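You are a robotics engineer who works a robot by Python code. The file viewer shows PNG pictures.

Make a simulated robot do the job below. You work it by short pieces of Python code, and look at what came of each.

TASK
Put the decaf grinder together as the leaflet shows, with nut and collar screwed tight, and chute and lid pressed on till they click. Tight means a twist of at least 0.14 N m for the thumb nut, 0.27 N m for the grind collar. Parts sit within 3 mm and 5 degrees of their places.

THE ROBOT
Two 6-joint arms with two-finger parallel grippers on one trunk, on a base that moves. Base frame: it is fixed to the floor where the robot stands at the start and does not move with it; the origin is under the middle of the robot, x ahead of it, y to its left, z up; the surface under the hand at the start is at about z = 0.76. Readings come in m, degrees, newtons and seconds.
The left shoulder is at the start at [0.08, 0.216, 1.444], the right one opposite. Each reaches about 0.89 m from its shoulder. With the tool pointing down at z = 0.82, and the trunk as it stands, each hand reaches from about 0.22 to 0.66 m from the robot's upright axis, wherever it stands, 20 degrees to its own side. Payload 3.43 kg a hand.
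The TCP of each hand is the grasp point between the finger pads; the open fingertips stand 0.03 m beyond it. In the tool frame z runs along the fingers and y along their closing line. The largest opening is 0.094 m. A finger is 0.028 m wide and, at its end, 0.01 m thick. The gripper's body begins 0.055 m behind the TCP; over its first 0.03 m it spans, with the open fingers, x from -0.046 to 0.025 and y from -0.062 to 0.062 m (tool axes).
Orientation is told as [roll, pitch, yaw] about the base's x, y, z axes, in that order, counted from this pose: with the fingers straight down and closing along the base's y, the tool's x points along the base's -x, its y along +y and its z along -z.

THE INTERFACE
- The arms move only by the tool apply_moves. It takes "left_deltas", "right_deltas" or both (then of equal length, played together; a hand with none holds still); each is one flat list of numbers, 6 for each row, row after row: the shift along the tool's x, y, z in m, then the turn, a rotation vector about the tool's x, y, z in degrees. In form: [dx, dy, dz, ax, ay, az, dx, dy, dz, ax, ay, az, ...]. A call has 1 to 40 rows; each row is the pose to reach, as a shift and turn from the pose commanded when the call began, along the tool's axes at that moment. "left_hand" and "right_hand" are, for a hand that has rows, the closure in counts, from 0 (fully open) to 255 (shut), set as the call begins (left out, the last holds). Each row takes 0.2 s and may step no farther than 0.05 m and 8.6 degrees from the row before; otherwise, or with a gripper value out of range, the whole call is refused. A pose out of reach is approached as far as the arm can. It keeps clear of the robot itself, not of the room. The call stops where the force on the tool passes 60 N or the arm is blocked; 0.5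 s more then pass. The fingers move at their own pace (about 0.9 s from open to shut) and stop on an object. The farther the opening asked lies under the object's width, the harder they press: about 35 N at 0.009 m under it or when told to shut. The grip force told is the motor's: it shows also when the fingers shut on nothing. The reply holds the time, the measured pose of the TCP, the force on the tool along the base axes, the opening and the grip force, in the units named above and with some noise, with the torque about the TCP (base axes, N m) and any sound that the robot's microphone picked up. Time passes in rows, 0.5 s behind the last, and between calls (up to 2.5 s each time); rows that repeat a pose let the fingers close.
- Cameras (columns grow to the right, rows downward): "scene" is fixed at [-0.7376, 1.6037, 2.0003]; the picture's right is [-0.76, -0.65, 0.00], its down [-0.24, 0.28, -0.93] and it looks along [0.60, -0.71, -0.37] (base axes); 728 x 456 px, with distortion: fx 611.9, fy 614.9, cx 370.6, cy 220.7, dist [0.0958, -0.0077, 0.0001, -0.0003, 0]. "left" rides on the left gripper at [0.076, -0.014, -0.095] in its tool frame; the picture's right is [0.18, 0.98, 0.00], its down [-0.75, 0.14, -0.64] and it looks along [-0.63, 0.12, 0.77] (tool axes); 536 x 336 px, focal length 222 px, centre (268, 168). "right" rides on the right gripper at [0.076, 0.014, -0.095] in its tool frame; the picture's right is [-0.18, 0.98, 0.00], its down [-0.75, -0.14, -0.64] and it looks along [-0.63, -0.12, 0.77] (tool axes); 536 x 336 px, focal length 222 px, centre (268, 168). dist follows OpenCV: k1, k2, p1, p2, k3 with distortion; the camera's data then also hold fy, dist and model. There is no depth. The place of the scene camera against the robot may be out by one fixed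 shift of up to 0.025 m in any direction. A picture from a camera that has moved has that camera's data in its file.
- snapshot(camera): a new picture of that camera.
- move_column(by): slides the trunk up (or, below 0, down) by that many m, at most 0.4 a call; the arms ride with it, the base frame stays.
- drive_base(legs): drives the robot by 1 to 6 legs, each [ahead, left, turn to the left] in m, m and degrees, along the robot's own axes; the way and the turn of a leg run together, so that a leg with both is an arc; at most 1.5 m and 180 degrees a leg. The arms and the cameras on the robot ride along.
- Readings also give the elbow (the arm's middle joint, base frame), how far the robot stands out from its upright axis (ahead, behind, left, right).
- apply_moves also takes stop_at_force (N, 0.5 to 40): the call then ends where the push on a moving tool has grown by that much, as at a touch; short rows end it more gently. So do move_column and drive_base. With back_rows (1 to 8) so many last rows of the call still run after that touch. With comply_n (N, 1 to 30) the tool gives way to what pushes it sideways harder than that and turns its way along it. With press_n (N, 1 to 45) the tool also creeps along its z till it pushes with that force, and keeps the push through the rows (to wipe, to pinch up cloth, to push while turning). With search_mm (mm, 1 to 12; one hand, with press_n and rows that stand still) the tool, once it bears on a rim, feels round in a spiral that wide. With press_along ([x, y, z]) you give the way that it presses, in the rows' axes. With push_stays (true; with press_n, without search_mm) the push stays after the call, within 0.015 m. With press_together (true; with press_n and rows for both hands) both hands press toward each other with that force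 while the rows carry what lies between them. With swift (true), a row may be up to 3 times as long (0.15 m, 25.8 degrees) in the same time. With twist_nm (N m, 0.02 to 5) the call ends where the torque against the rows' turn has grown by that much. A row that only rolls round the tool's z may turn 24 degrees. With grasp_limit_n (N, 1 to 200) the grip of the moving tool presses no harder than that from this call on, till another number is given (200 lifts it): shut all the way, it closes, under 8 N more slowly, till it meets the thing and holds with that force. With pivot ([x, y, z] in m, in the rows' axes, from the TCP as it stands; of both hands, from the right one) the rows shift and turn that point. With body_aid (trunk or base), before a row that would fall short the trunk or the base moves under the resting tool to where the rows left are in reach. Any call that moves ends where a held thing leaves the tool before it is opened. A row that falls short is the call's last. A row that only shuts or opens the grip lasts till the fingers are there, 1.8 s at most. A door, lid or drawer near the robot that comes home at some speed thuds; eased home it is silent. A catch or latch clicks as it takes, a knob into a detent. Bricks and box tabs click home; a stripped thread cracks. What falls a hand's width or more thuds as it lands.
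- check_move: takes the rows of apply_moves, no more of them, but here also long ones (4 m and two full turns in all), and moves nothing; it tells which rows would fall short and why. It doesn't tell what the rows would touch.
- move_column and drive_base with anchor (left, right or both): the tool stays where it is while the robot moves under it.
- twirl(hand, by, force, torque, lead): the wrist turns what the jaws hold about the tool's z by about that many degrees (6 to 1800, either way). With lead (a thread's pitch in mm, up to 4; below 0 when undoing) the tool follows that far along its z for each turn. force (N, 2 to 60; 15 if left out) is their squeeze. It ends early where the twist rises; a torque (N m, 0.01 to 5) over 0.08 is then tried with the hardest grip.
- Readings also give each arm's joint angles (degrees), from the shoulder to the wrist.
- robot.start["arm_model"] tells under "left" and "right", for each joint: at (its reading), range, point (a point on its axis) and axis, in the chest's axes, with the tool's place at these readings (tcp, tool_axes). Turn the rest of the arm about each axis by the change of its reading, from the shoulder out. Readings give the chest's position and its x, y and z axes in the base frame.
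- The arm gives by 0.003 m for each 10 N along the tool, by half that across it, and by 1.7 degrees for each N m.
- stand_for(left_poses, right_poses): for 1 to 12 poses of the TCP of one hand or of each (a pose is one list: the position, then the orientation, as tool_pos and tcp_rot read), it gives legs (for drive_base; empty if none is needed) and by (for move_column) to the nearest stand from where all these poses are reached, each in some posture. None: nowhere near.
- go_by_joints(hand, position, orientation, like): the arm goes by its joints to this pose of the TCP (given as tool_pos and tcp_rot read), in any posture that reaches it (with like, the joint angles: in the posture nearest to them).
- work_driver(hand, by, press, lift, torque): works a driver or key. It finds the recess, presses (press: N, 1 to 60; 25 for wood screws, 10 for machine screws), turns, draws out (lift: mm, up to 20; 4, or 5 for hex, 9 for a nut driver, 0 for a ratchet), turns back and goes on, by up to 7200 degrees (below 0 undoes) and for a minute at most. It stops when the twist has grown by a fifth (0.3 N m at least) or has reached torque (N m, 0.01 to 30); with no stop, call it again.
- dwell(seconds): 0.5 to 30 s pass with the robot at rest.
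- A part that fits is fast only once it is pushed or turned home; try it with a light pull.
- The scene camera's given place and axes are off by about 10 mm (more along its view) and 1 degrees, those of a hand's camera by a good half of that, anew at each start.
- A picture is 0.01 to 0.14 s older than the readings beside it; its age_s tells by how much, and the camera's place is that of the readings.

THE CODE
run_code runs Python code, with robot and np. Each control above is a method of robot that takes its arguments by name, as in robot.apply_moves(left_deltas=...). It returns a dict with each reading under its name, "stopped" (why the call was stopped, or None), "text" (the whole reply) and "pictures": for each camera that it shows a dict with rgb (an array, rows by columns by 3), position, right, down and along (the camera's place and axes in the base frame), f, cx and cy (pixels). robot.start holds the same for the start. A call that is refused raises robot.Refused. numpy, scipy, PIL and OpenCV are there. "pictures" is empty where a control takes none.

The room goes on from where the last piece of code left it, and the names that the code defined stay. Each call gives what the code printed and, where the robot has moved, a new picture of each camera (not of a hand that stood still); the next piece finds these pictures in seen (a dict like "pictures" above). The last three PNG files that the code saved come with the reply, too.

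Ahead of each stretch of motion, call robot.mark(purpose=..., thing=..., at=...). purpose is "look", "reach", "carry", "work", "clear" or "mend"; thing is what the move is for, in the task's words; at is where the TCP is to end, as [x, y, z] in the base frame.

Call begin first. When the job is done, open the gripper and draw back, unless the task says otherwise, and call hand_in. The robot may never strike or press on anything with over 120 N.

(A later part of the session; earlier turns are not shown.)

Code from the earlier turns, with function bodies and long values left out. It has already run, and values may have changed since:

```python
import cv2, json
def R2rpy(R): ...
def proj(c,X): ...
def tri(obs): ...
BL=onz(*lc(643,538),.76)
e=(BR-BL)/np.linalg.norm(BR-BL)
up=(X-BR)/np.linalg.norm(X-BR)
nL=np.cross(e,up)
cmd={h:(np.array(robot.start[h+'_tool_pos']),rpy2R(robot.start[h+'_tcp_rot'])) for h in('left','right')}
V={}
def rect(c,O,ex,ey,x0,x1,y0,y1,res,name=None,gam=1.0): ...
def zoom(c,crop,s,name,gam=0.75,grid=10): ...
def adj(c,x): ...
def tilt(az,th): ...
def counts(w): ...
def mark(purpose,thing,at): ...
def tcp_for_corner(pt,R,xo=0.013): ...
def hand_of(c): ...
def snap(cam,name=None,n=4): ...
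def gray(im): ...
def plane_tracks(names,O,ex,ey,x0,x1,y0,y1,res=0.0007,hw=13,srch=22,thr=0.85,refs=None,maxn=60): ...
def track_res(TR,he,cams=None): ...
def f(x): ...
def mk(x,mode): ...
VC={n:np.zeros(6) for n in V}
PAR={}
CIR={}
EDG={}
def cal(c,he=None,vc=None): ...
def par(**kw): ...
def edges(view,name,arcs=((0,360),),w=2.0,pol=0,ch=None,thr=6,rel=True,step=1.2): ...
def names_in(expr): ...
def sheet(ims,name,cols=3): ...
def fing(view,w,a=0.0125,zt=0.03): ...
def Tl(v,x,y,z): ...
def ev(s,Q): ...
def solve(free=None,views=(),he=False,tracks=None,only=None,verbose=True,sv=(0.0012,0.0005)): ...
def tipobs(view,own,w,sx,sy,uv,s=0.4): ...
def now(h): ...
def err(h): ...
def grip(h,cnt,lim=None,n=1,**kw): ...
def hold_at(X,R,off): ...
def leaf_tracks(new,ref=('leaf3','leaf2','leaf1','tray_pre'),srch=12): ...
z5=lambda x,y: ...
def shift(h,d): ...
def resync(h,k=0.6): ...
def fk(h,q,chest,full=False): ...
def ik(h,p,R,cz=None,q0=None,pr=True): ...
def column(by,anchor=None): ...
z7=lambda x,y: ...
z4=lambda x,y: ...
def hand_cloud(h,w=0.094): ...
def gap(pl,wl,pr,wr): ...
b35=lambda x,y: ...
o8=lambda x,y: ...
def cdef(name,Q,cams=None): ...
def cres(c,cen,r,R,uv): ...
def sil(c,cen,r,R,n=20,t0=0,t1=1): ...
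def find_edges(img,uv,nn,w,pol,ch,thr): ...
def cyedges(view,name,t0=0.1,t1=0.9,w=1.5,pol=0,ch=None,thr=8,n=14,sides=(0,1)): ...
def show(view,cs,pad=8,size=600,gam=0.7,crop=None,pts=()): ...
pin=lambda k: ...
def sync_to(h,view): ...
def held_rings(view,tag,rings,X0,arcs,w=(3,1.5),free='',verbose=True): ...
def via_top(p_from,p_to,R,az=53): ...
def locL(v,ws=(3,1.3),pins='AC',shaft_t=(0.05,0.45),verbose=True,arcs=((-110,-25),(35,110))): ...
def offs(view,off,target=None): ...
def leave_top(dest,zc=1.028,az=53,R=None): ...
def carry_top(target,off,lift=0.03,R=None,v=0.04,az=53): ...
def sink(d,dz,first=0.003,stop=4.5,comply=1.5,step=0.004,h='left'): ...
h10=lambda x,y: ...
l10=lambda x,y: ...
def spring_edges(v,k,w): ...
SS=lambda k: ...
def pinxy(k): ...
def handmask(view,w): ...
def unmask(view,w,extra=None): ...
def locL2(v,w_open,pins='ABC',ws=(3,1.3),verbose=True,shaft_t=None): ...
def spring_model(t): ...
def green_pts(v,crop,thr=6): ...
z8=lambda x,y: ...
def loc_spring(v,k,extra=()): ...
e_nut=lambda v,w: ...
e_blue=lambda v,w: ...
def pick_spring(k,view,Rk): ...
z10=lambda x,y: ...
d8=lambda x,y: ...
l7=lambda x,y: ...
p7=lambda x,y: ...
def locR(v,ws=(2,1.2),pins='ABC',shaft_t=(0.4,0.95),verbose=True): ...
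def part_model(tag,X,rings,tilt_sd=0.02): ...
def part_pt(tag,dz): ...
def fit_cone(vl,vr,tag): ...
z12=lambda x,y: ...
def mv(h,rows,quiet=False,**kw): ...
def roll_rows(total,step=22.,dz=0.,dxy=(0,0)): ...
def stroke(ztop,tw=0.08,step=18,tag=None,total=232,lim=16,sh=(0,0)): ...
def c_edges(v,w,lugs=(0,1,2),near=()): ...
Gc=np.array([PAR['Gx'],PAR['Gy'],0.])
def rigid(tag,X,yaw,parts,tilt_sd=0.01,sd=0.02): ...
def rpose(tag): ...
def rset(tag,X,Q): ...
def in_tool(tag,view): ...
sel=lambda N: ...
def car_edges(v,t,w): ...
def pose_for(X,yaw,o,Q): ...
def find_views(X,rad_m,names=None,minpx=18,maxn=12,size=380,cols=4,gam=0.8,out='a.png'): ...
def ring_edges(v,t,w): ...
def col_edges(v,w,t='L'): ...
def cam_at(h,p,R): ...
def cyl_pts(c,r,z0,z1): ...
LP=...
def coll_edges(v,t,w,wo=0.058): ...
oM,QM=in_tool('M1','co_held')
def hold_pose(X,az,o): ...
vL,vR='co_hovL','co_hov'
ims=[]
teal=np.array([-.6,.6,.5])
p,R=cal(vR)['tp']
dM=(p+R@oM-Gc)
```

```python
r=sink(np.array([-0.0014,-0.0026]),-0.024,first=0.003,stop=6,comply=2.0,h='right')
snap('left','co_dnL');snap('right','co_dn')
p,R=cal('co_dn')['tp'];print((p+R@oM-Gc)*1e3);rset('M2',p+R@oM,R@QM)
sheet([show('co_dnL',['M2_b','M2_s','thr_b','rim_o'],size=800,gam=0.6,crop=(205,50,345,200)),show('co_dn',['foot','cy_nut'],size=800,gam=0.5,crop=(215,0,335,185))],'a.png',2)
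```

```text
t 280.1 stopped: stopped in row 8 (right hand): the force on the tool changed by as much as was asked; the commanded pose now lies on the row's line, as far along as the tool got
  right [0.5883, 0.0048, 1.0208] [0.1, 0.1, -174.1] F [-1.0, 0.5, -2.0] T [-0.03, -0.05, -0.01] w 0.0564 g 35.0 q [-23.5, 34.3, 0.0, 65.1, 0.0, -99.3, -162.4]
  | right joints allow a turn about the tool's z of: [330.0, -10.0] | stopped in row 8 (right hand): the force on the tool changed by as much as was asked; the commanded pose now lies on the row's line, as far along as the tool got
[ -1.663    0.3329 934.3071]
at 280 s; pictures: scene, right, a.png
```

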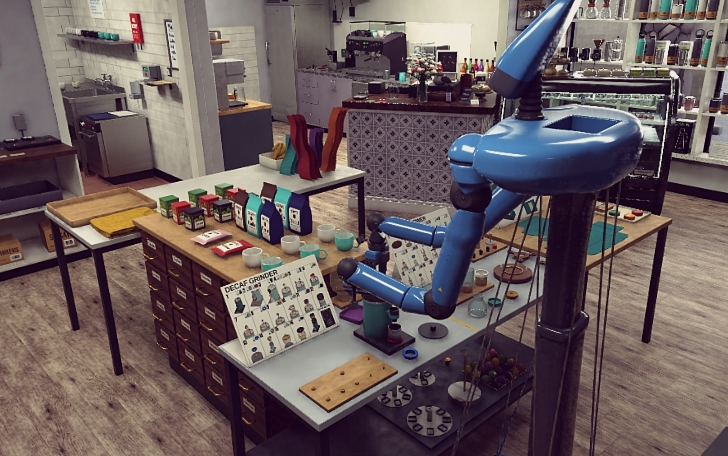

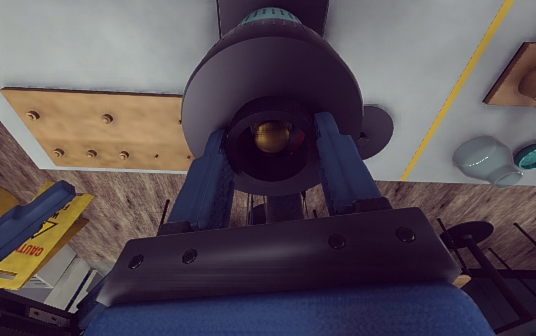

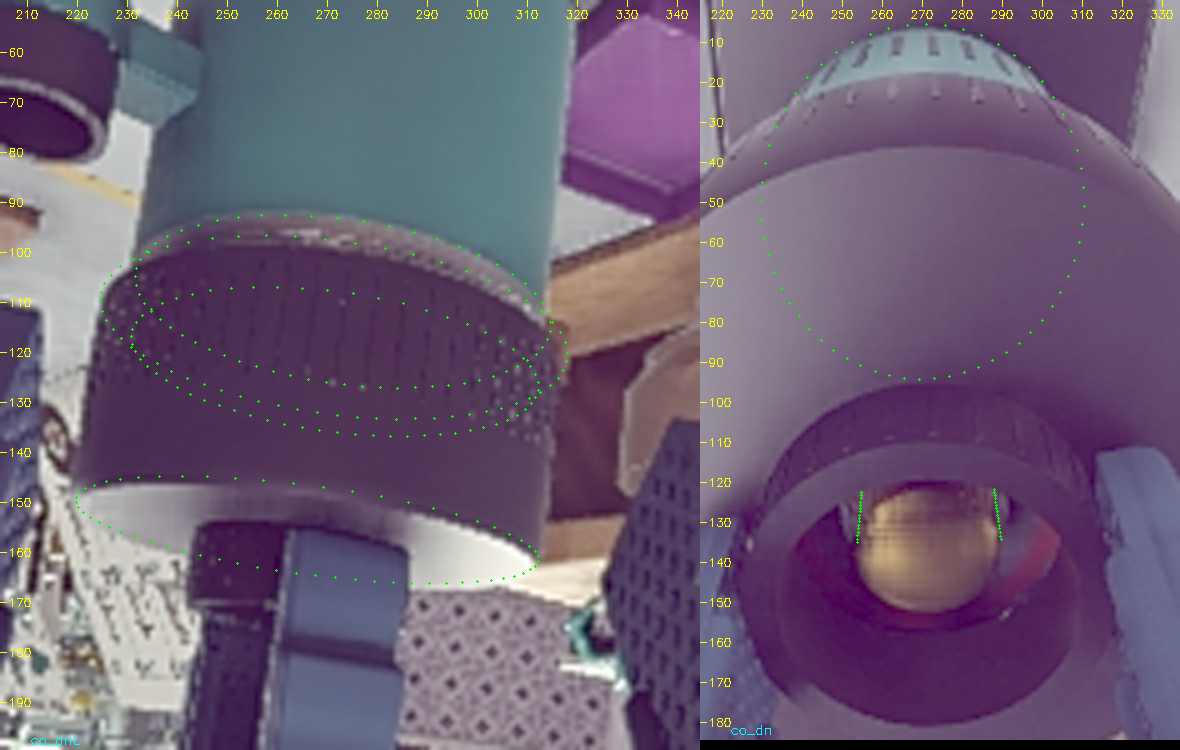

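```python
p0,Rc=cmd['right']
mark('work','grind collar',p0+[0,0,-0.006])
r=mv('right',roll_rows(324,18),pivot=[float(oM[0]),float(oM[1]),0.0],press_n=4,twist_nm=0.2);print(cmd['right'][0],R2rpy(cmd['right'][1]).round(1))
snap('left','co_t1L');snap('right','co_t1')
sheet([zoom(V[v],(205,70,345,190),5,None,0.6) for v in('co_dnL','co_t1L')],'a.png',2)
```

```text
t 284.3 stopped: None
  right [0.5877, 0.0051, 1.0187] [0.0, -0.1, -138.3] F [-1.3, -2.3, 0.8] T [-0.1, 0.24, 0.08] w 0.0564 g 34.7 q [-23.4, 34.5, 0.0, 64.2, 0.0, -98.7, 161.7]
  | right joints allow a turn about the tool's z of: [10.0, -330.0]
[0.5901 0.0052 1.0213] [  -0.     0.  -138.3]
at 284 s; pictures: scene, right, a.png
```

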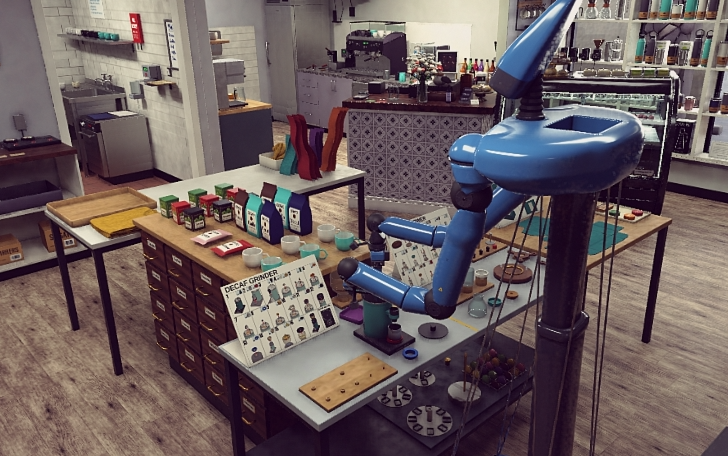

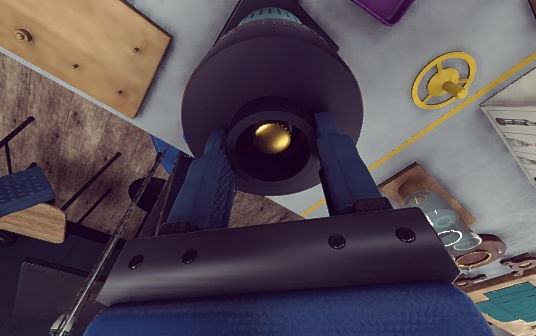

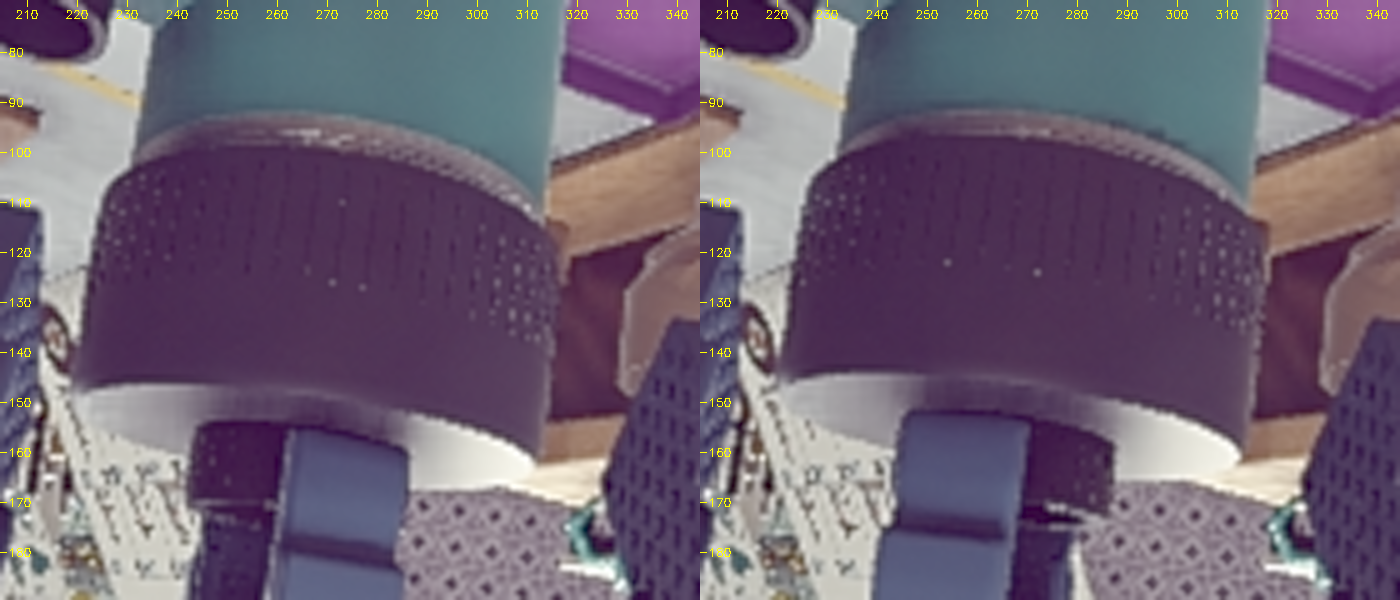

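```python
def collar_z(vL,z0):
    par(Mz=(z0,0.01));CIR['Z_b']=('Gx,Gy,Mz,0.0622',);CIR['Z_s']=('Gx,Gy,Mz+0.0536,0.0601',)
    VC[vL]=VC.get(vL,VC['co_hovL']*0)
    for w in(2,1.2):
        cyedges(vL,'cy_body',0.3,0.9,w,0,thr=8);edges(vL,'chT',[(0,360)],w,0,thr=10) if 'chT' in CIR else None
        solve('zzz',views=[vL],verbose=False,sv=(0.001,0.001))
    for w in(3,1.2):
        edges(vL,'Z_b',[(-60,60)],w,0,thr=8);edges(vL,'Z_s',[(-100,-50),(40,110)],w,0,thr=10);solve(['Mz'],verbose=False,only=lambda v,n:v==vL)
    return PAR['Mz']
def shiftv(a,b,crop):
    x0,y0,x1,y1=crop;A=V[a]['rgb'][y0:y1,x0:x1].astype(np.float32).mean(2);B=V[b]['rgb'][y0:y1,x0:x1].astype(np.float32).mean(2)
    W=np.eye(2,3,dtype=np.float32);cv2.findTransformECC(A,B,W,cv2.MOTION_TRANSLATION,(3,100,1e-5),None,1);return W[:,2]
print(shiftv('co_dnL','co_t1L',(288,140,316,172)),shiftv('co_dnL','co_t1L',(190,40,250,90)))
def cstroke(lift,tw=0.2,step=18,tag=None,total=324,sh=(0,0),press=3):
    mv('right',[0]*6,right_hand=counts(0.068),quiet=True)
    p,R=cmd['right'];az=R2rpy(R)[2];back=(186-az)%360
    dl=R.T@np.array([sh[0],sh[1],0])
    mv('right',roll_rows(-back,23.5,-lift,dl[:2]),quiet=True)
    if tag: snap('right',tag);snap('left',tag+'L')
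    print('open at',cmd['right'][0],R2rpy(cmd['right'][1]).round(1))
    mv('right',[0]*6,right_hand=255);print(cmd['right'][0])
    r=mv('right',roll_rows(total,step),press_n=press,twist_nm=tw);print(cmd['right'][0],R2rpy(cmd['right'][1]).round(1))
    return r
r=cstroke(0.001,tag='co_o1',sh=(0,-0.0003))
snap('left','co_t2L');snap('right','co_t2')
print(shiftv('co_t1L','co_t2L',(288,140,316,172)),shiftv('co_t1L','co_t2L',(190,40,250,90)))
sheet([zoom(V[v],(205,70,345,190),5,None,0.6) for v in('co_o1L','co_t2L')],'a.png',2)
```

```text
[ 1.4764 -1.6383] [ 0.8488 -0.4844]
open at [0.5903 0.0051 1.0221] [   0.1   -0.3 -173.5]
t 290.2 stopped: None
  right [0.5893, 0.0044, 1.0197] [-0.2, 0.0, -173.6] F [0.1, 1.5, -0.1] T [0.16, -0.21, -0.03] w 0.0575 g 35.3 q [-23.3, 34.3, 0.0, 64.6, 0.2, -98.8, -163.1]
  | right joints allow a turn about the tool's z of: [330.0, -10.0]
[0.5908 0.005  1.0201]
t 294.5 stopped: None
  right [0.5893, 0.0056, 1.0179] [-0.1, 0.3, -137.9] F [1.7, 0.6, 3.1] T [0.04, 0.03, 0.07] w 0.0575 g 35.0 q [-23.3, 34.4, 0.0, 64.1, 0.2, -98.4, 161.3]
  | right joints allow a turn about the tool's z of: [10.0, -330.0]
[0.5906 0.0054 1.0178] [  -0.1    0.2 -137.9]
[-0.3226 -0.7557] [-0.5393  0.2937]
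at 294 s; pictures: scene, a.png
```

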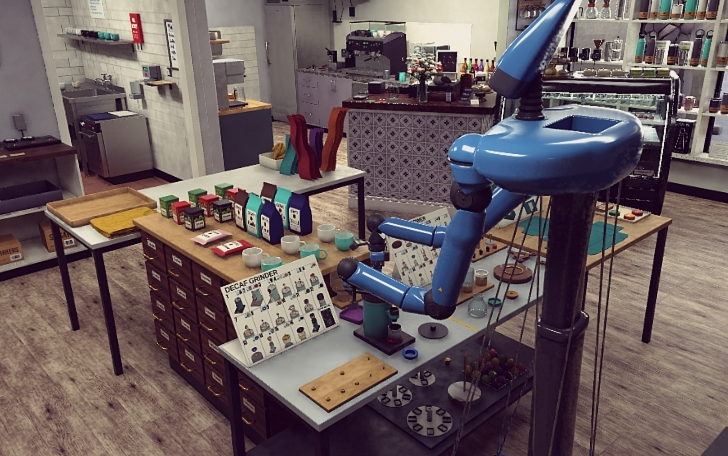

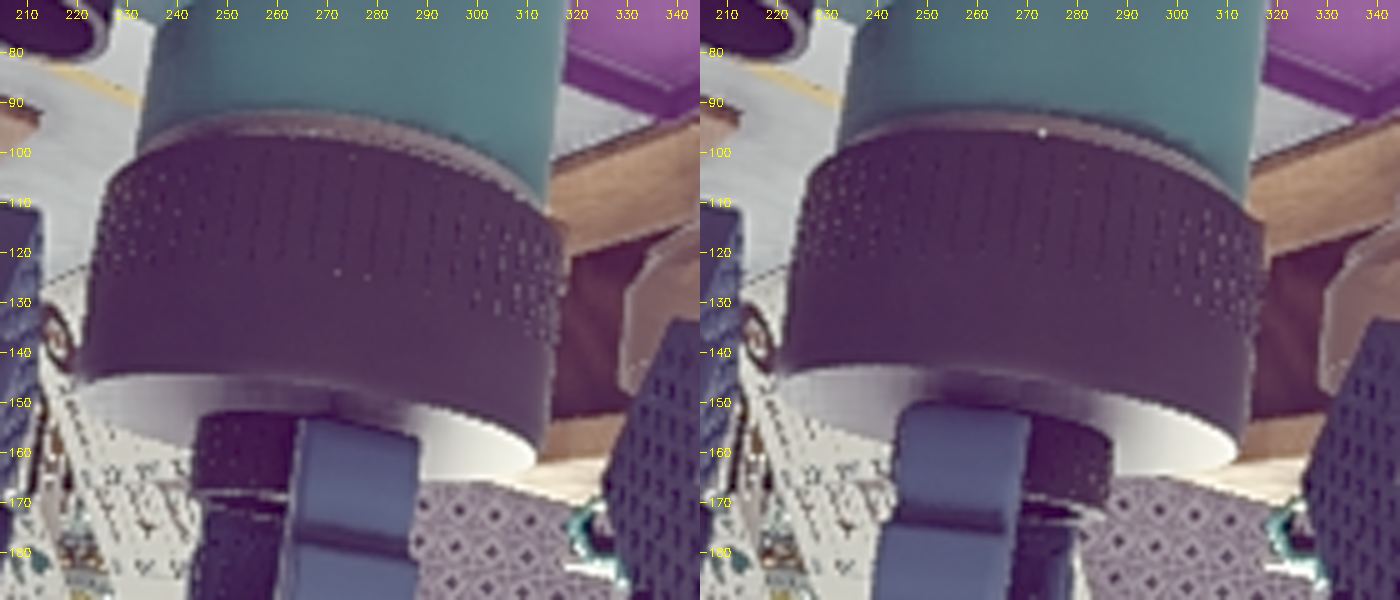

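```python
def cstroke(lift,tw=0.16,step=18,tag=None,total=324,sh=(0,0),lim=13):
    mv('right',[0]*6,right_hand=counts(0.068),quiet=True)
    p,R=cmd['right'];az=R2rpy(R)[2];back=(186-az)%360
    dl=R.T@np.array([sh[0],sh[1],0])
    mv('right',roll_rows(-back,23.5,-lift,dl[:2]),quiet=True)
    if tag: snap('right',tag);snap('left',tag+'L')
    print('open at',cmd['right'][0],R2rpy(cmd['right'][1]).round(1))
    mv('right',[0]*6,right_hand=255,grasp_limit_n=lim);print(cmd['right'][0])
    r=mv('right',roll_rows(total,step,dz=0.00135*total/324),twist_nm=tw);print(cmd['right'][0],R2rpy(cmd['right'][1]).round(1))
    return r
prev='co_t2L'
for i in(2,3):
    r=cstroke(0.0015 if i==2 else 0.0,tag='co_o%d'%i)
    n='co_t%dL'%(i+1);snap('left',n);snap('right',n[:-1])
    print('shift px',shiftv(prev,n,(288,140,316,172))-shiftv(prev,n,(190,40,250,90)));prev=n
    if r['stopped']: break
sheet([zoom(V[v],(205,70,345,190),5,None,0.6) for v in('co_t2L',prev)],'a.png',2)
```

```text
open at [0.5907 0.0041 1.0169] [  -0.1   -0.  -173.5]
t 299.9 stopped: None
  right [0.5898, 0.0049, 1.0187] [-0.2, -0.1, -173.9] F [-0.2, 0.3, 0.7] T [0.01, -0.04, 0.01] w 0.0574 g 10.8 q [-23.4, 34.6, 0.0, 63.8, 0.1, -98.5, -162.7]
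  | right joints allow a turn about the tool's z of: [330.0, -10.0]
[0.5906 0.0055 1.0187]
t 304.1 stopped: None
  right [0.5913, 0.0055, 1.0161] [-0.1, 0.0, -137.7] F [1.4, 1.7, 0.7] T [-0.04, 0.06, 0.08] w 0.0574 g 10.4 q [-23.4, 34.5, 0.0, 63.8, 0.0, -98.3, 161.1]
  | right joints allow a turn about the tool's z of: [10.0, -330.0]
[0.5915 0.0053 1.0158] [  -0.1   -0.1 -137.7]
shift px [ 0.3163 -0.8109]
open at [0.5893 0.0036 1.0182] [  -0.1    0.2 -173.7]
t 309.9 stopped: None
  right [0.5898, 0.0059, 1.0181] [0.0, 0.3, -174.4] F [-1.3, -0.7, 0.8] T [0.07, 0.0, 0.01] w 0.0574 g 11.0 q [-23.4, 34.3, 0.0, 64.2, 0.0, -98.3, -162.3]
  | right joints allow a turn about the tool's z of: [330.0, -10.0]
[0.5917 0.0055 1.0176]
t 311.8 stopped: stopped in row 8 (right hand): the torque grew by the amount asked; the commanded pose is now the measured one
  right [0.5886, 0.005, 1.0169] [-0.1, 0.2, 91.2] F [-0.5, 1.6, 0.2] T [0.01, 0.06, -0.21] w 0.0572 g 11.3 q [-23.5, 34.6, 0.0, 63.6, -0.2, -98.2, -67.8]
  | right joints allow a turn about the tool's z of: [240.0, -100.0] | stopped in row 8 (right hand): the torque grew by the amount asked; the commanded pose is now the measured one
[0.5899 0.006  1.0164] [-0.1  0.3 91.3]
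shift px [ 0.7782 -0.2154]
at 312 s; pictures: scene, right, a.png
```

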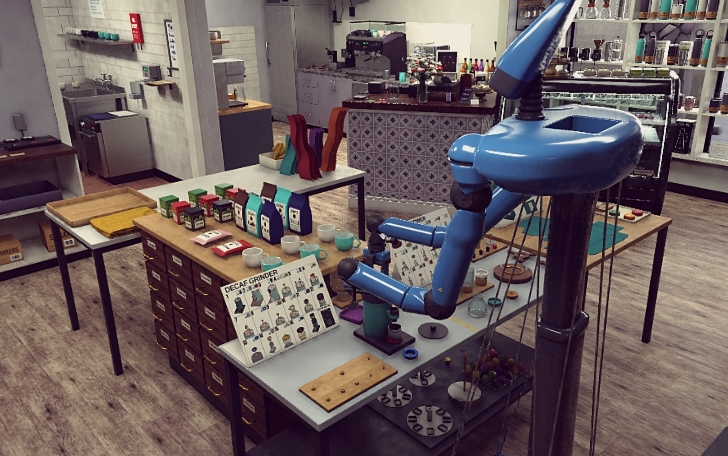

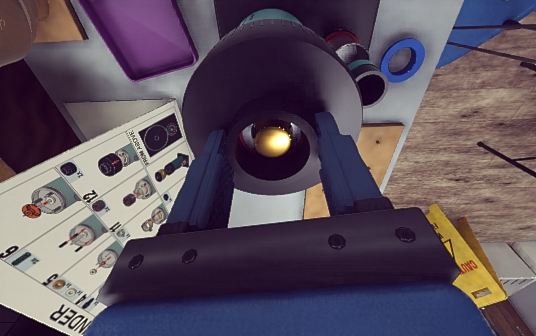

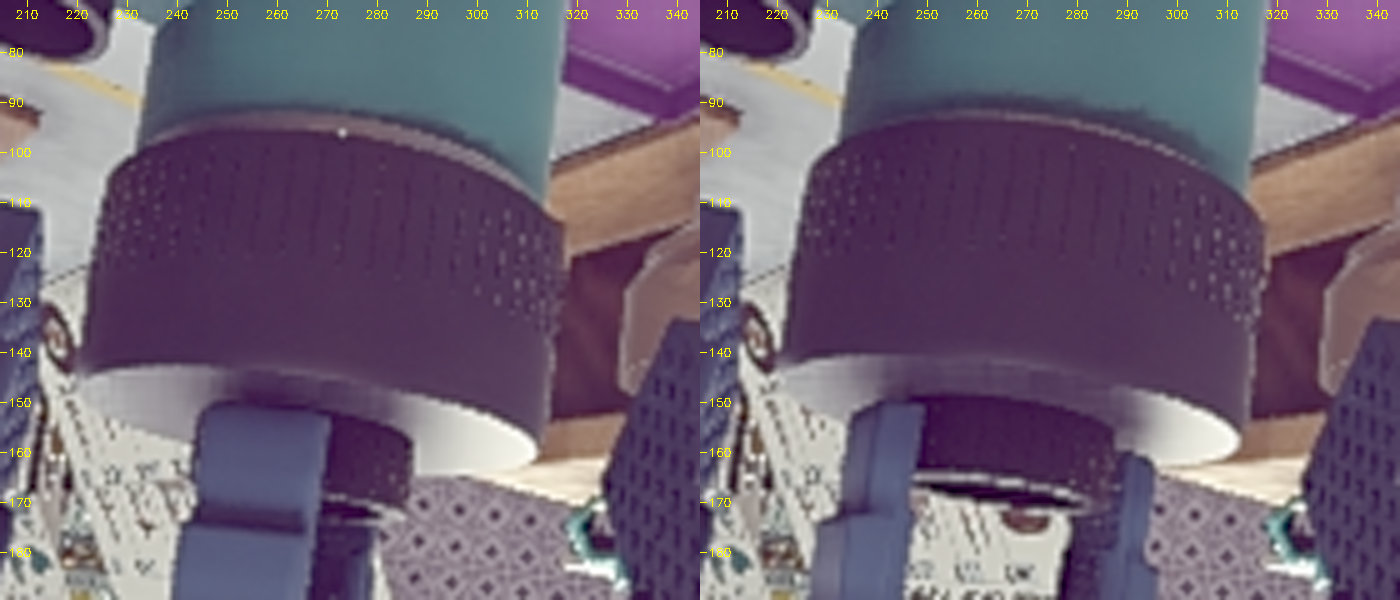

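```python
mv('right',[0]*6,right_hand=255,grasp_limit_n=200)
rows=[]
for a in [1,2.5,4,5.5,7,8.3,9.3,10,10,10]: rows+=[0,0,0,0,0,float(a)]
r=mv('right',rows,twist_nm=0.7);print(cmd['right'][0],R2rpy(cmd['right'][1]).round(1))
```

```text
t 312.2 stopped: None
  right [0.5886, 0.005, 1.0169] [-0.1, 0.2, 91.2] F [0.5, 1.3, 1.0] T [-0.14, 0.5, -0.24] w 0.0568 g 34.0 q [-23.5, 34.4, 0.0, 63.9, -0.2, -98.4, -67.7]
  | right joints allow a turn about the tool's z of: [240.0, -100.0]
t 315.9 stopped: None
  right [0.5887, 0.005, 1.0169] [0.0, 0.3, 82.7] F [1.8, 1.5, 0.5] T [0.02, 0.13, 0.45] w 0.0566 g 33.8 q [-23.5, 34.5, 0.0, 63.7, -0.2, -98.4, -59.2]
  | right joints allow a turn about the tool's z of: [230.0, -110.0]
[0.5905 0.0062 1.0176] [ 0.   0.2 82.6]
at 316 s; pictures: scene, right
```

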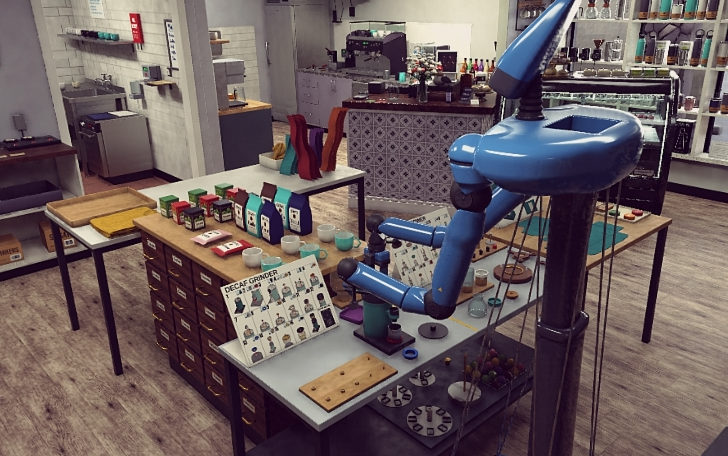

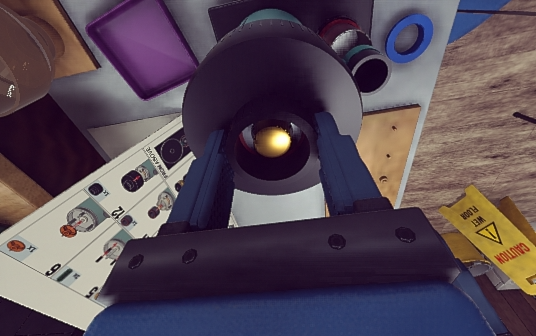

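```python
snap('right','co_t5');snap('left','co_t5L')
find_views(np.array([0.417,0.041,0.768]),0.045,size=400,maxn=12,gam=0.7)
print(BL,e,up,nL)
```

```text
['bw_h5', 'bw_h2', 'co_held', 'bw_hov', 'co_t4', 'co_pre', 'co_t1', 'nt_t1', 'co_o2', 'co_hov']
[0.8188 0.4656 0.76  ] [-0.1409 -0.99    0.    ] [ 0.4774 -0.0679  0.8761] [-0.8673  0.1234  0.4822]
at 316 s; pictures: a.png
```

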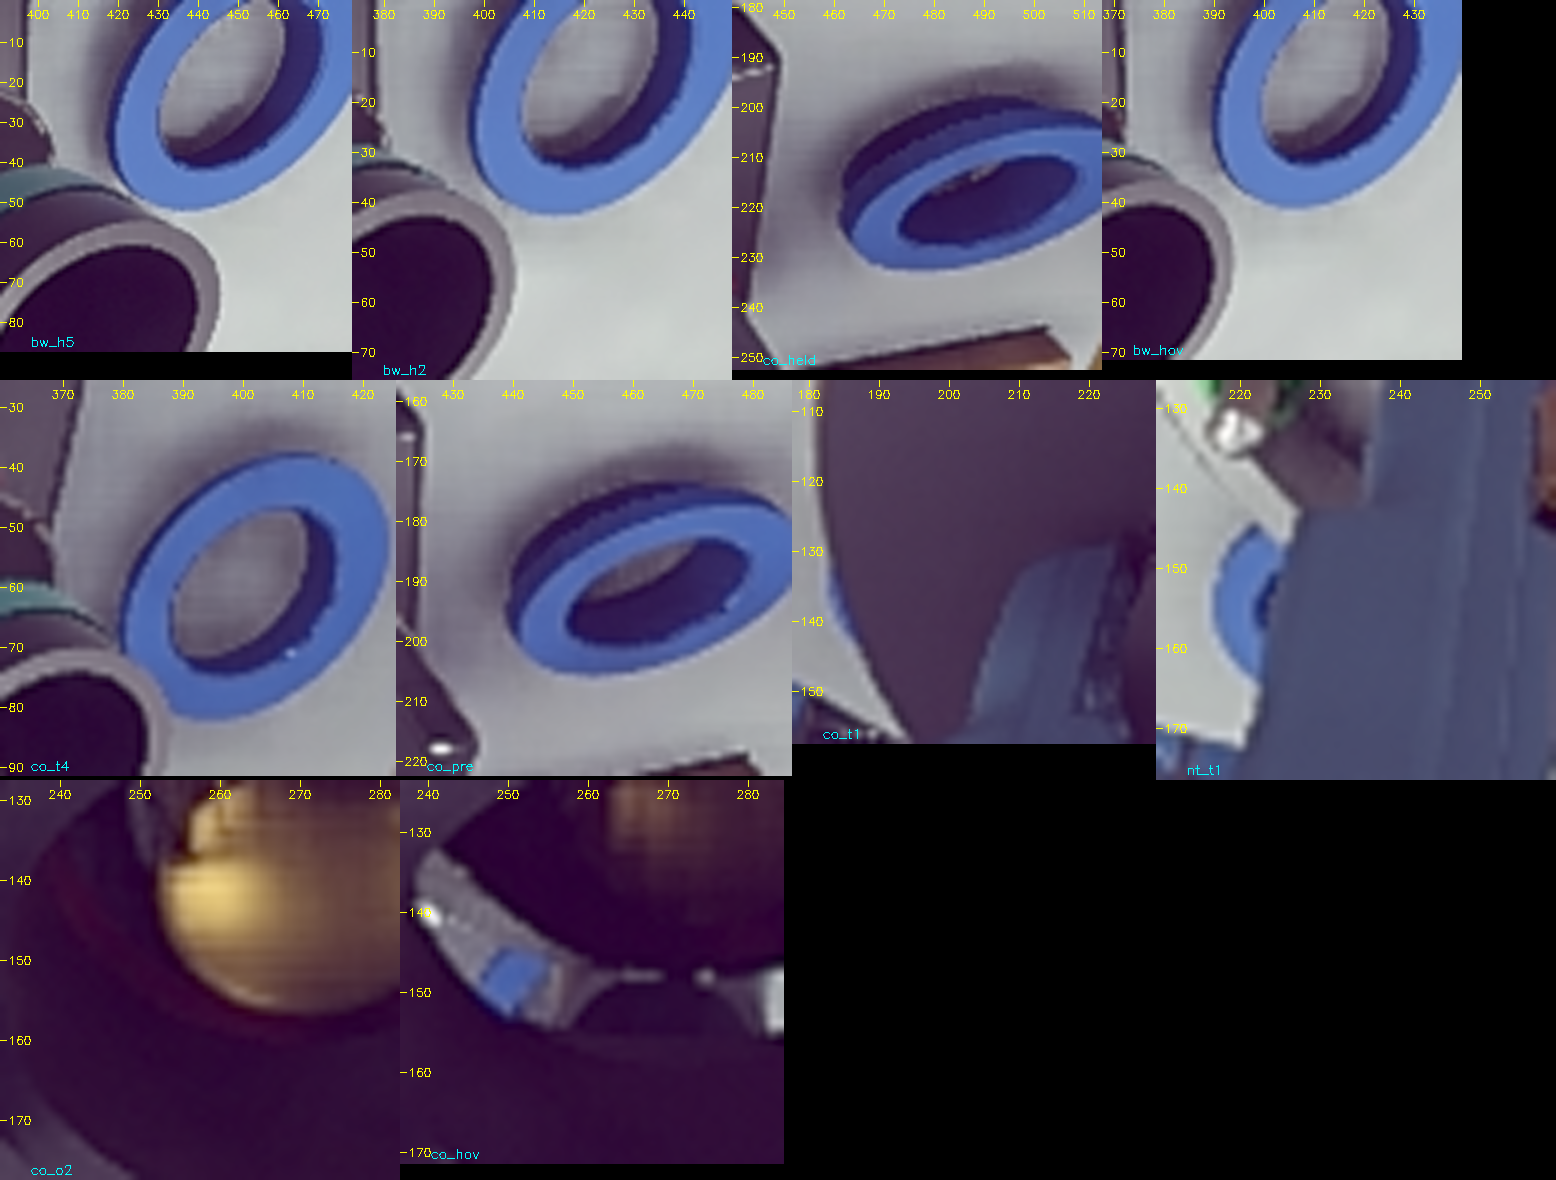

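```python
X,ee=tri([(cal('co_t4'),401.5,61),(cal('co_pre'),464,192),(cal('co_held'),490.5,218.5),(cal('bw_h5'),450,19)]);print(X,ee)
par(Dx=X[0],Dy=X[1],Dz=X[2],Do=0.028,Di=0.0185,Dt=0.004,Db=0.023)
CIR['D_o']=('Dx,Dy,Dz,Do',);CIR['D_i']=('Dx,Dy,Dz,Di',);CIR['D_f']=('Dx,Dy,Dz-Dt,Do',);CIR['D_b']=('Dx,Dy,zT,Db',);CIR['D_ib']=('Dx,Dy,zT,Di',)
DN=['D_o','D_i','D_f','D_b','D_ib'];blue=np.array([-.5,-.1,.86])
vsD=['co_t5','co_pre','co_held','nt_hov']
for w in(2.5,1.3):
    for v in vsD:
        edges(v,'D_i',[(100,260)],w,1,thr=10);edges(v,'D_i',[(0,360)],w,1,ch=blue,thr=8);edges(v,'D_o',[(0,360)],w,-1,ch=blue,thr=8)
        edges(v,'D_ib',[(140,220)],w,-1,thr=8)
        if v in('co_pre','co_held'): edges(v,'D_b',[(-60,60)],w,1,thr=8);edges(v,'D_f',[(-60,60)],min(w,1.5),-1,ch=blue,thr=4)
    solve(['Dx','Dy','Dz','Do','Di','Dt','Db'],views=vsD,verbose=w<2,sv=(0.0012,0.0008))
sheet([show(v,DN,size=520) for v in vsD],'a.png',2)
ims=[rect(cal(v),BL,e,up,0.0,0.43,0.0,0.095,0.00028,None,0.9) for v in('leaf2','leaf3','rb_pre')]
sheet(ims,'b.png',1)
```

```text
[0.4075 0.0422 0.774 ] [0.0012, 0.0007, 0.0006, 0.0012]
Dx=408.3(0.2)  Dy=43.0(0.3)  Dz=775.0(0.1)  Do=28.4(0.1)  Di=18.6(0.1)  Dt=5.6(0.1)  Db=22.3(0.1)
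rms px:
at 316 s; pictures: a.png, b.png
```

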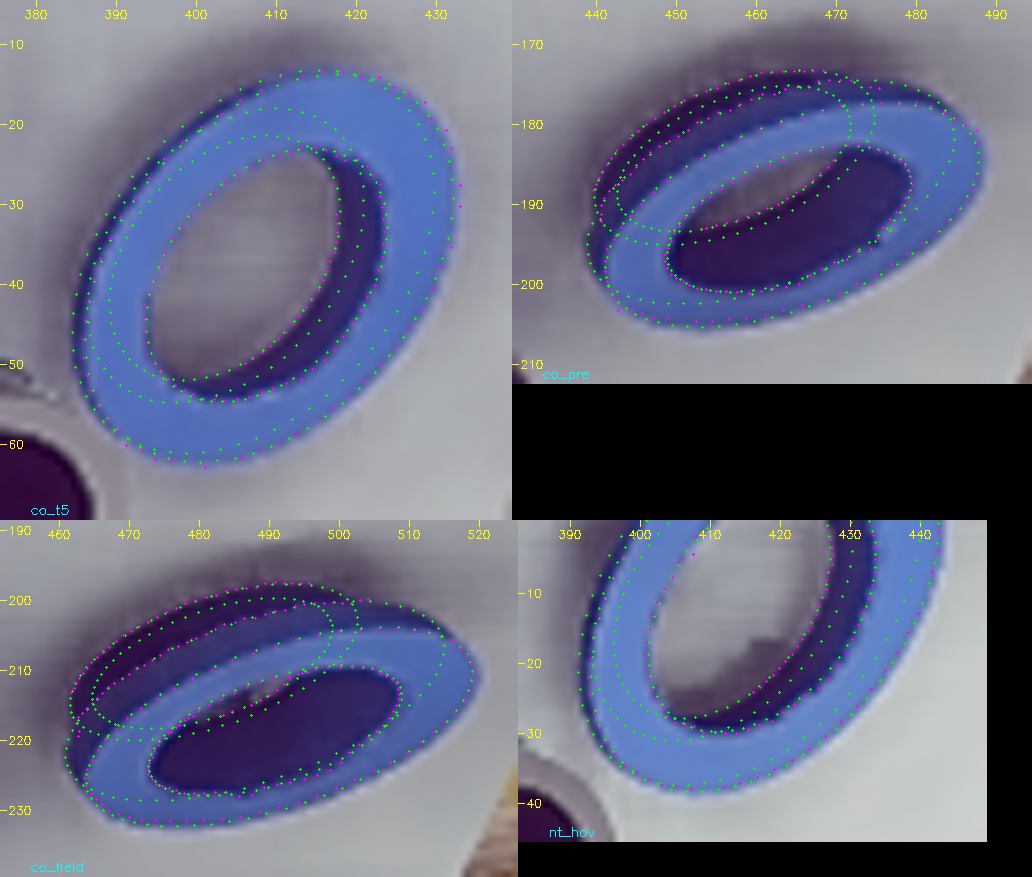

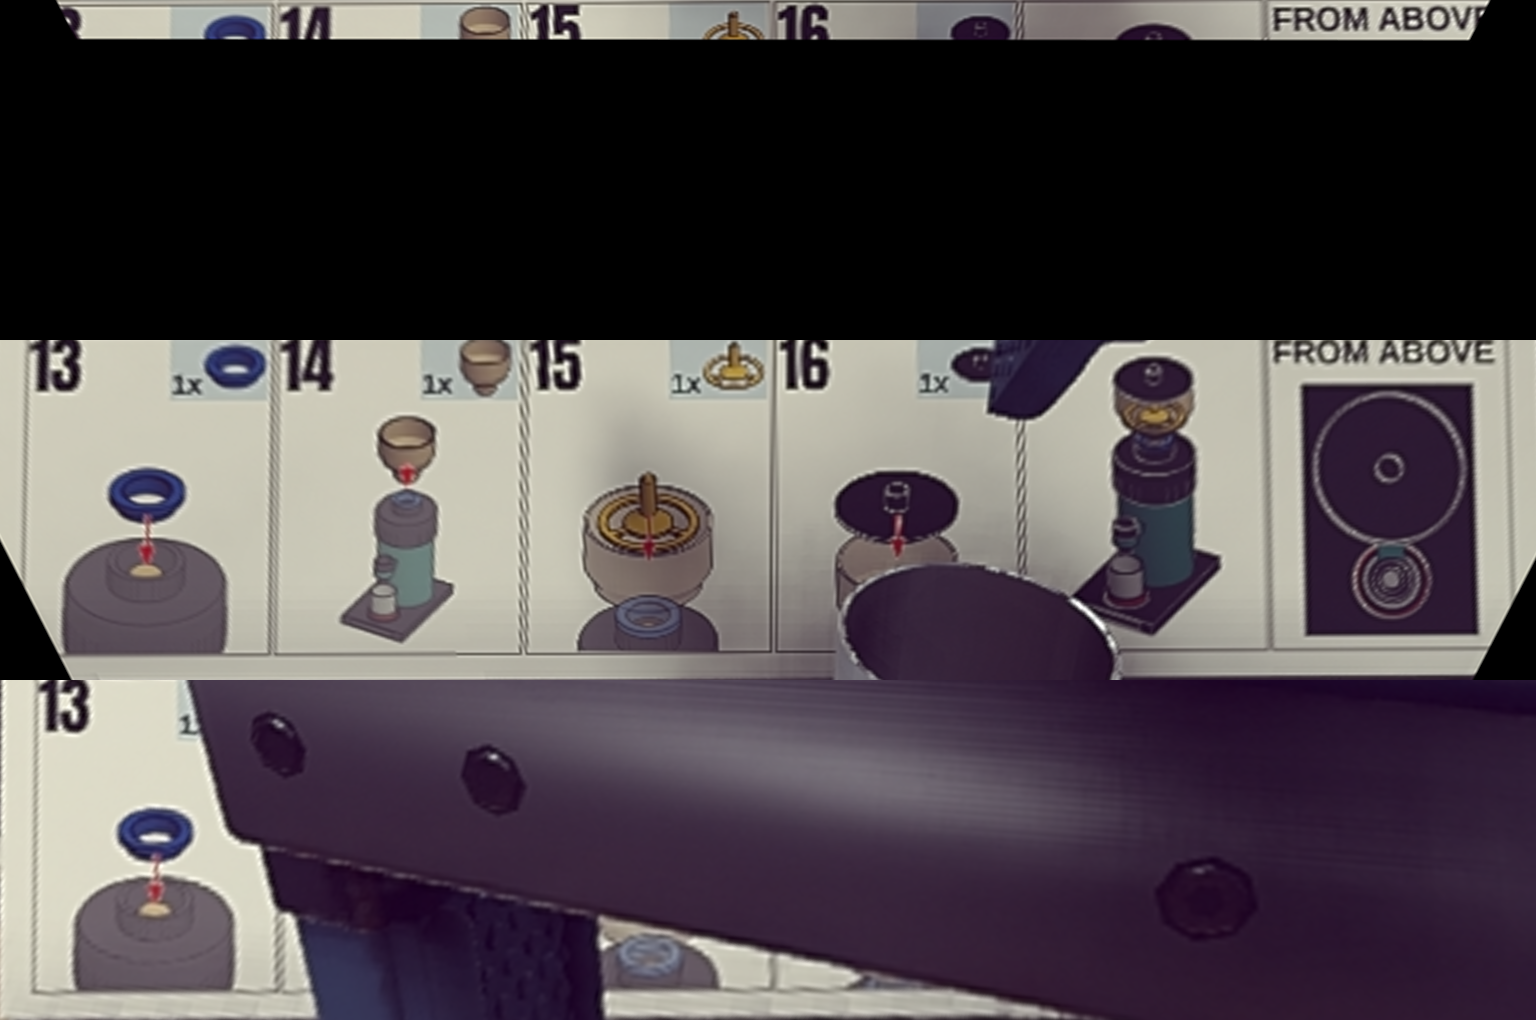

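```python
find_views(np.array([0.88,-0.113,0.83]),0.09,size=420,maxn=16,gam=0.7)
```

```text
['ch_preR', 'ch_midR', 'bw_h2', 'bw_hov', 'leaf3', 's2_dn', 's3_dn', 's2_hov', 's3_hov', 'tray_at', 'obs0R', 'ca_hov', 'cn_h2', 'cn_hov', 'nt_t8', 'tray_pre', 'sw_hov', 'ch_dnR', 'ch_hovR', '_t', 'tray_hov', 'cup_hov', 'rb_doneL', 'wait1', 'scene0']
at 316 s; pictures: a.png
```

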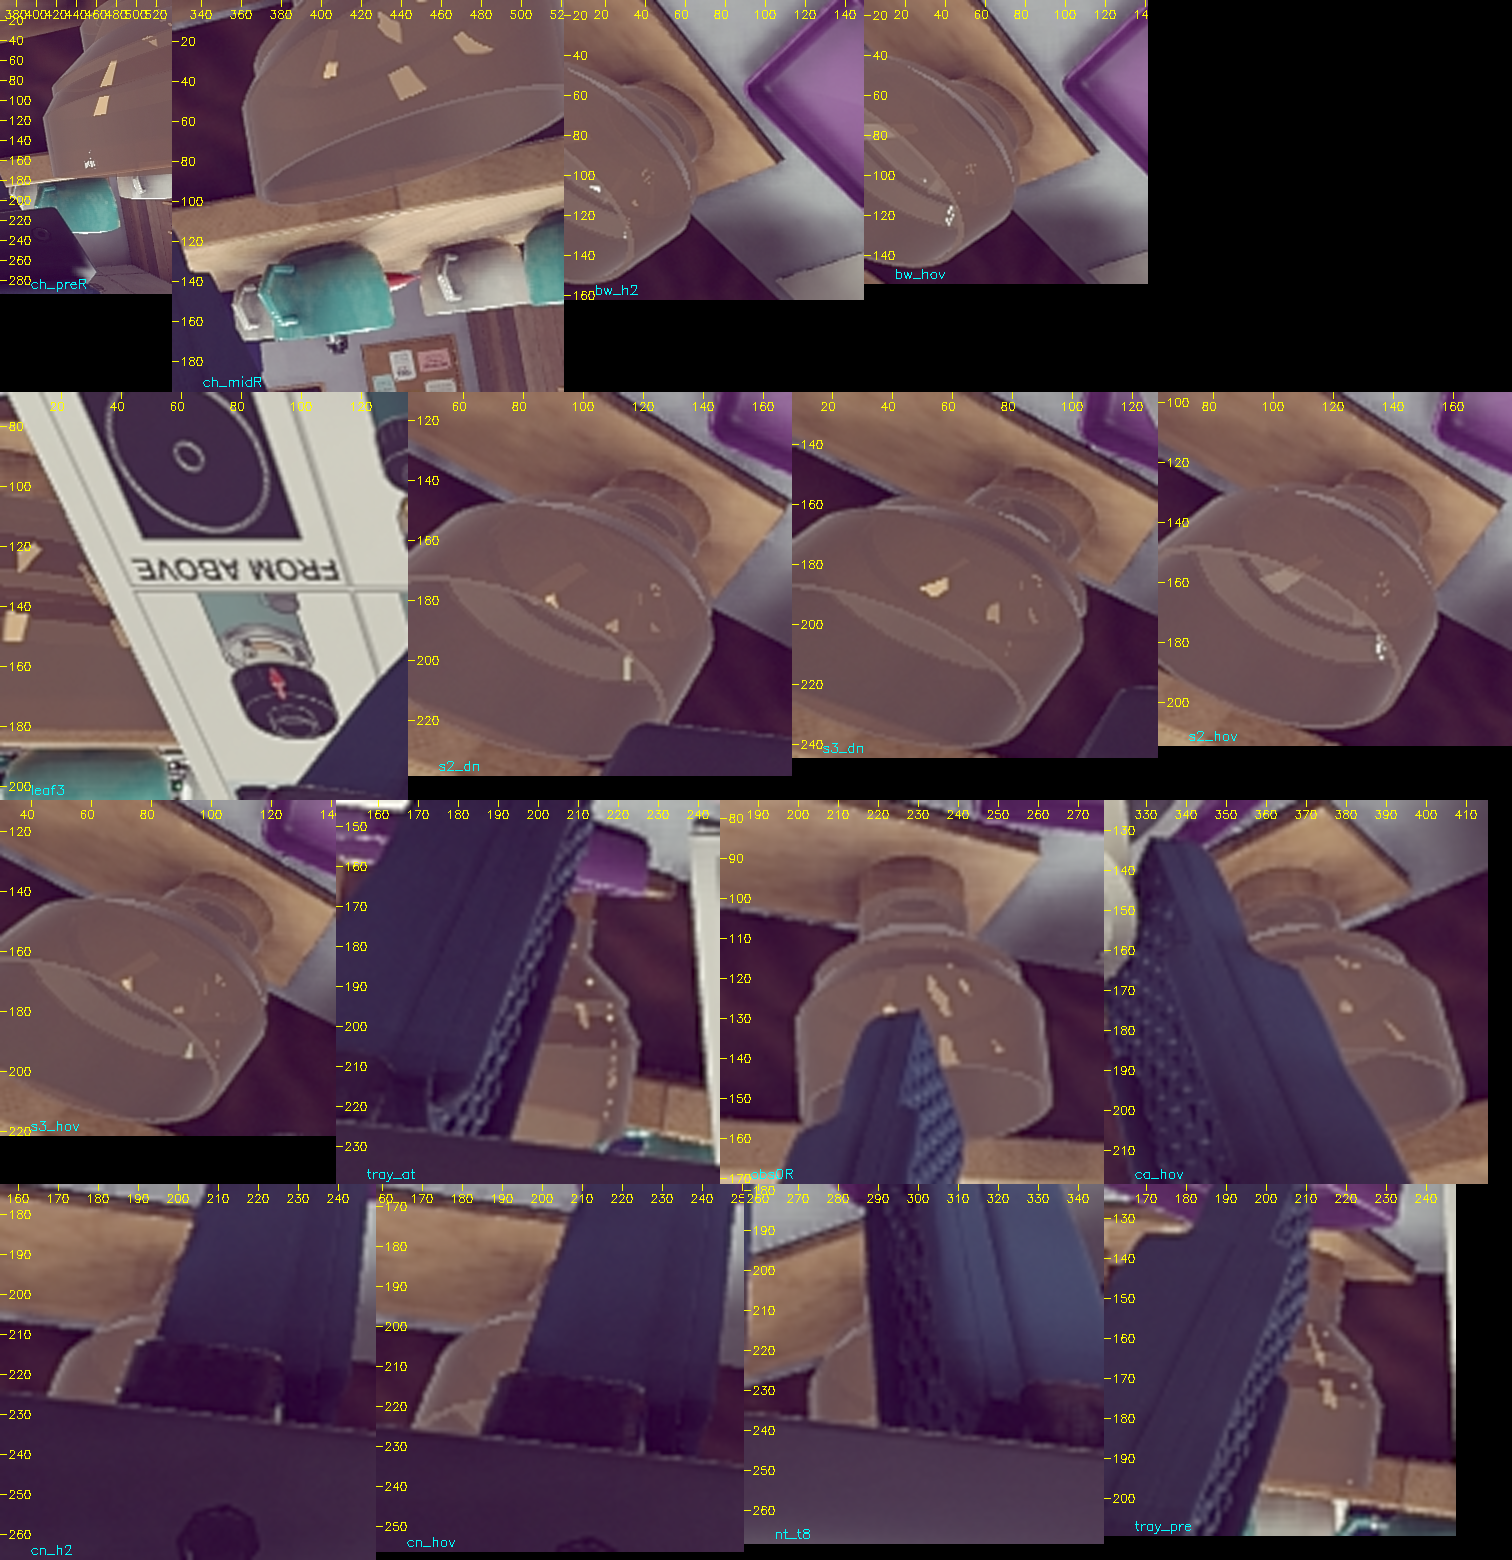

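```python
par(Hx=0.88,Hy=-0.113,Hz=0.885,Hr=0.058)
CIR['H_t']=('Hx,Hy,Hz,Hr',)
pts={'obs0R':[(200,151),(262.5,152),(240,166.5),(245,141.5)],'s2_hov':[(139,194),(120,208),(100,159),(85,194)],'s3_hov':[(102,207),(85,218),(70,174),(50,207)],'ch_midR':[(367,93),(385,102),(440,57),(500,42),(450,90)],'ca_hov':[(409,196),(385,187),(400,213)],'s3_dn':[(83,228),(65,239),(40,197)]}
for v,l in pts.items(): EDG[(v,'H_t')]=np.array(l,float)
solve(['Hx','Hy','Hz','Hr'],verbose=2)
vsH=list(pts)+['rb_doneL','ch_preR']
sheet([show(v,['H_t'],size=520,pad=35) for v in vsH],'a.png',3)
```

```text
Hx=882.4(1.0)  Hy=-115.6(0.2)  Hz=888.1(0.4)  Hr=55.9(0.3)
rms px: obs0R/H_t:2.75 s2_hov/H_t:4.16 s3_hov/H_t:1.94 ch_midR/H_t:1.57 ca_hov/H_t:4.07 s3_dn/H_t:1.61
at 316 s; pictures: a.png
```

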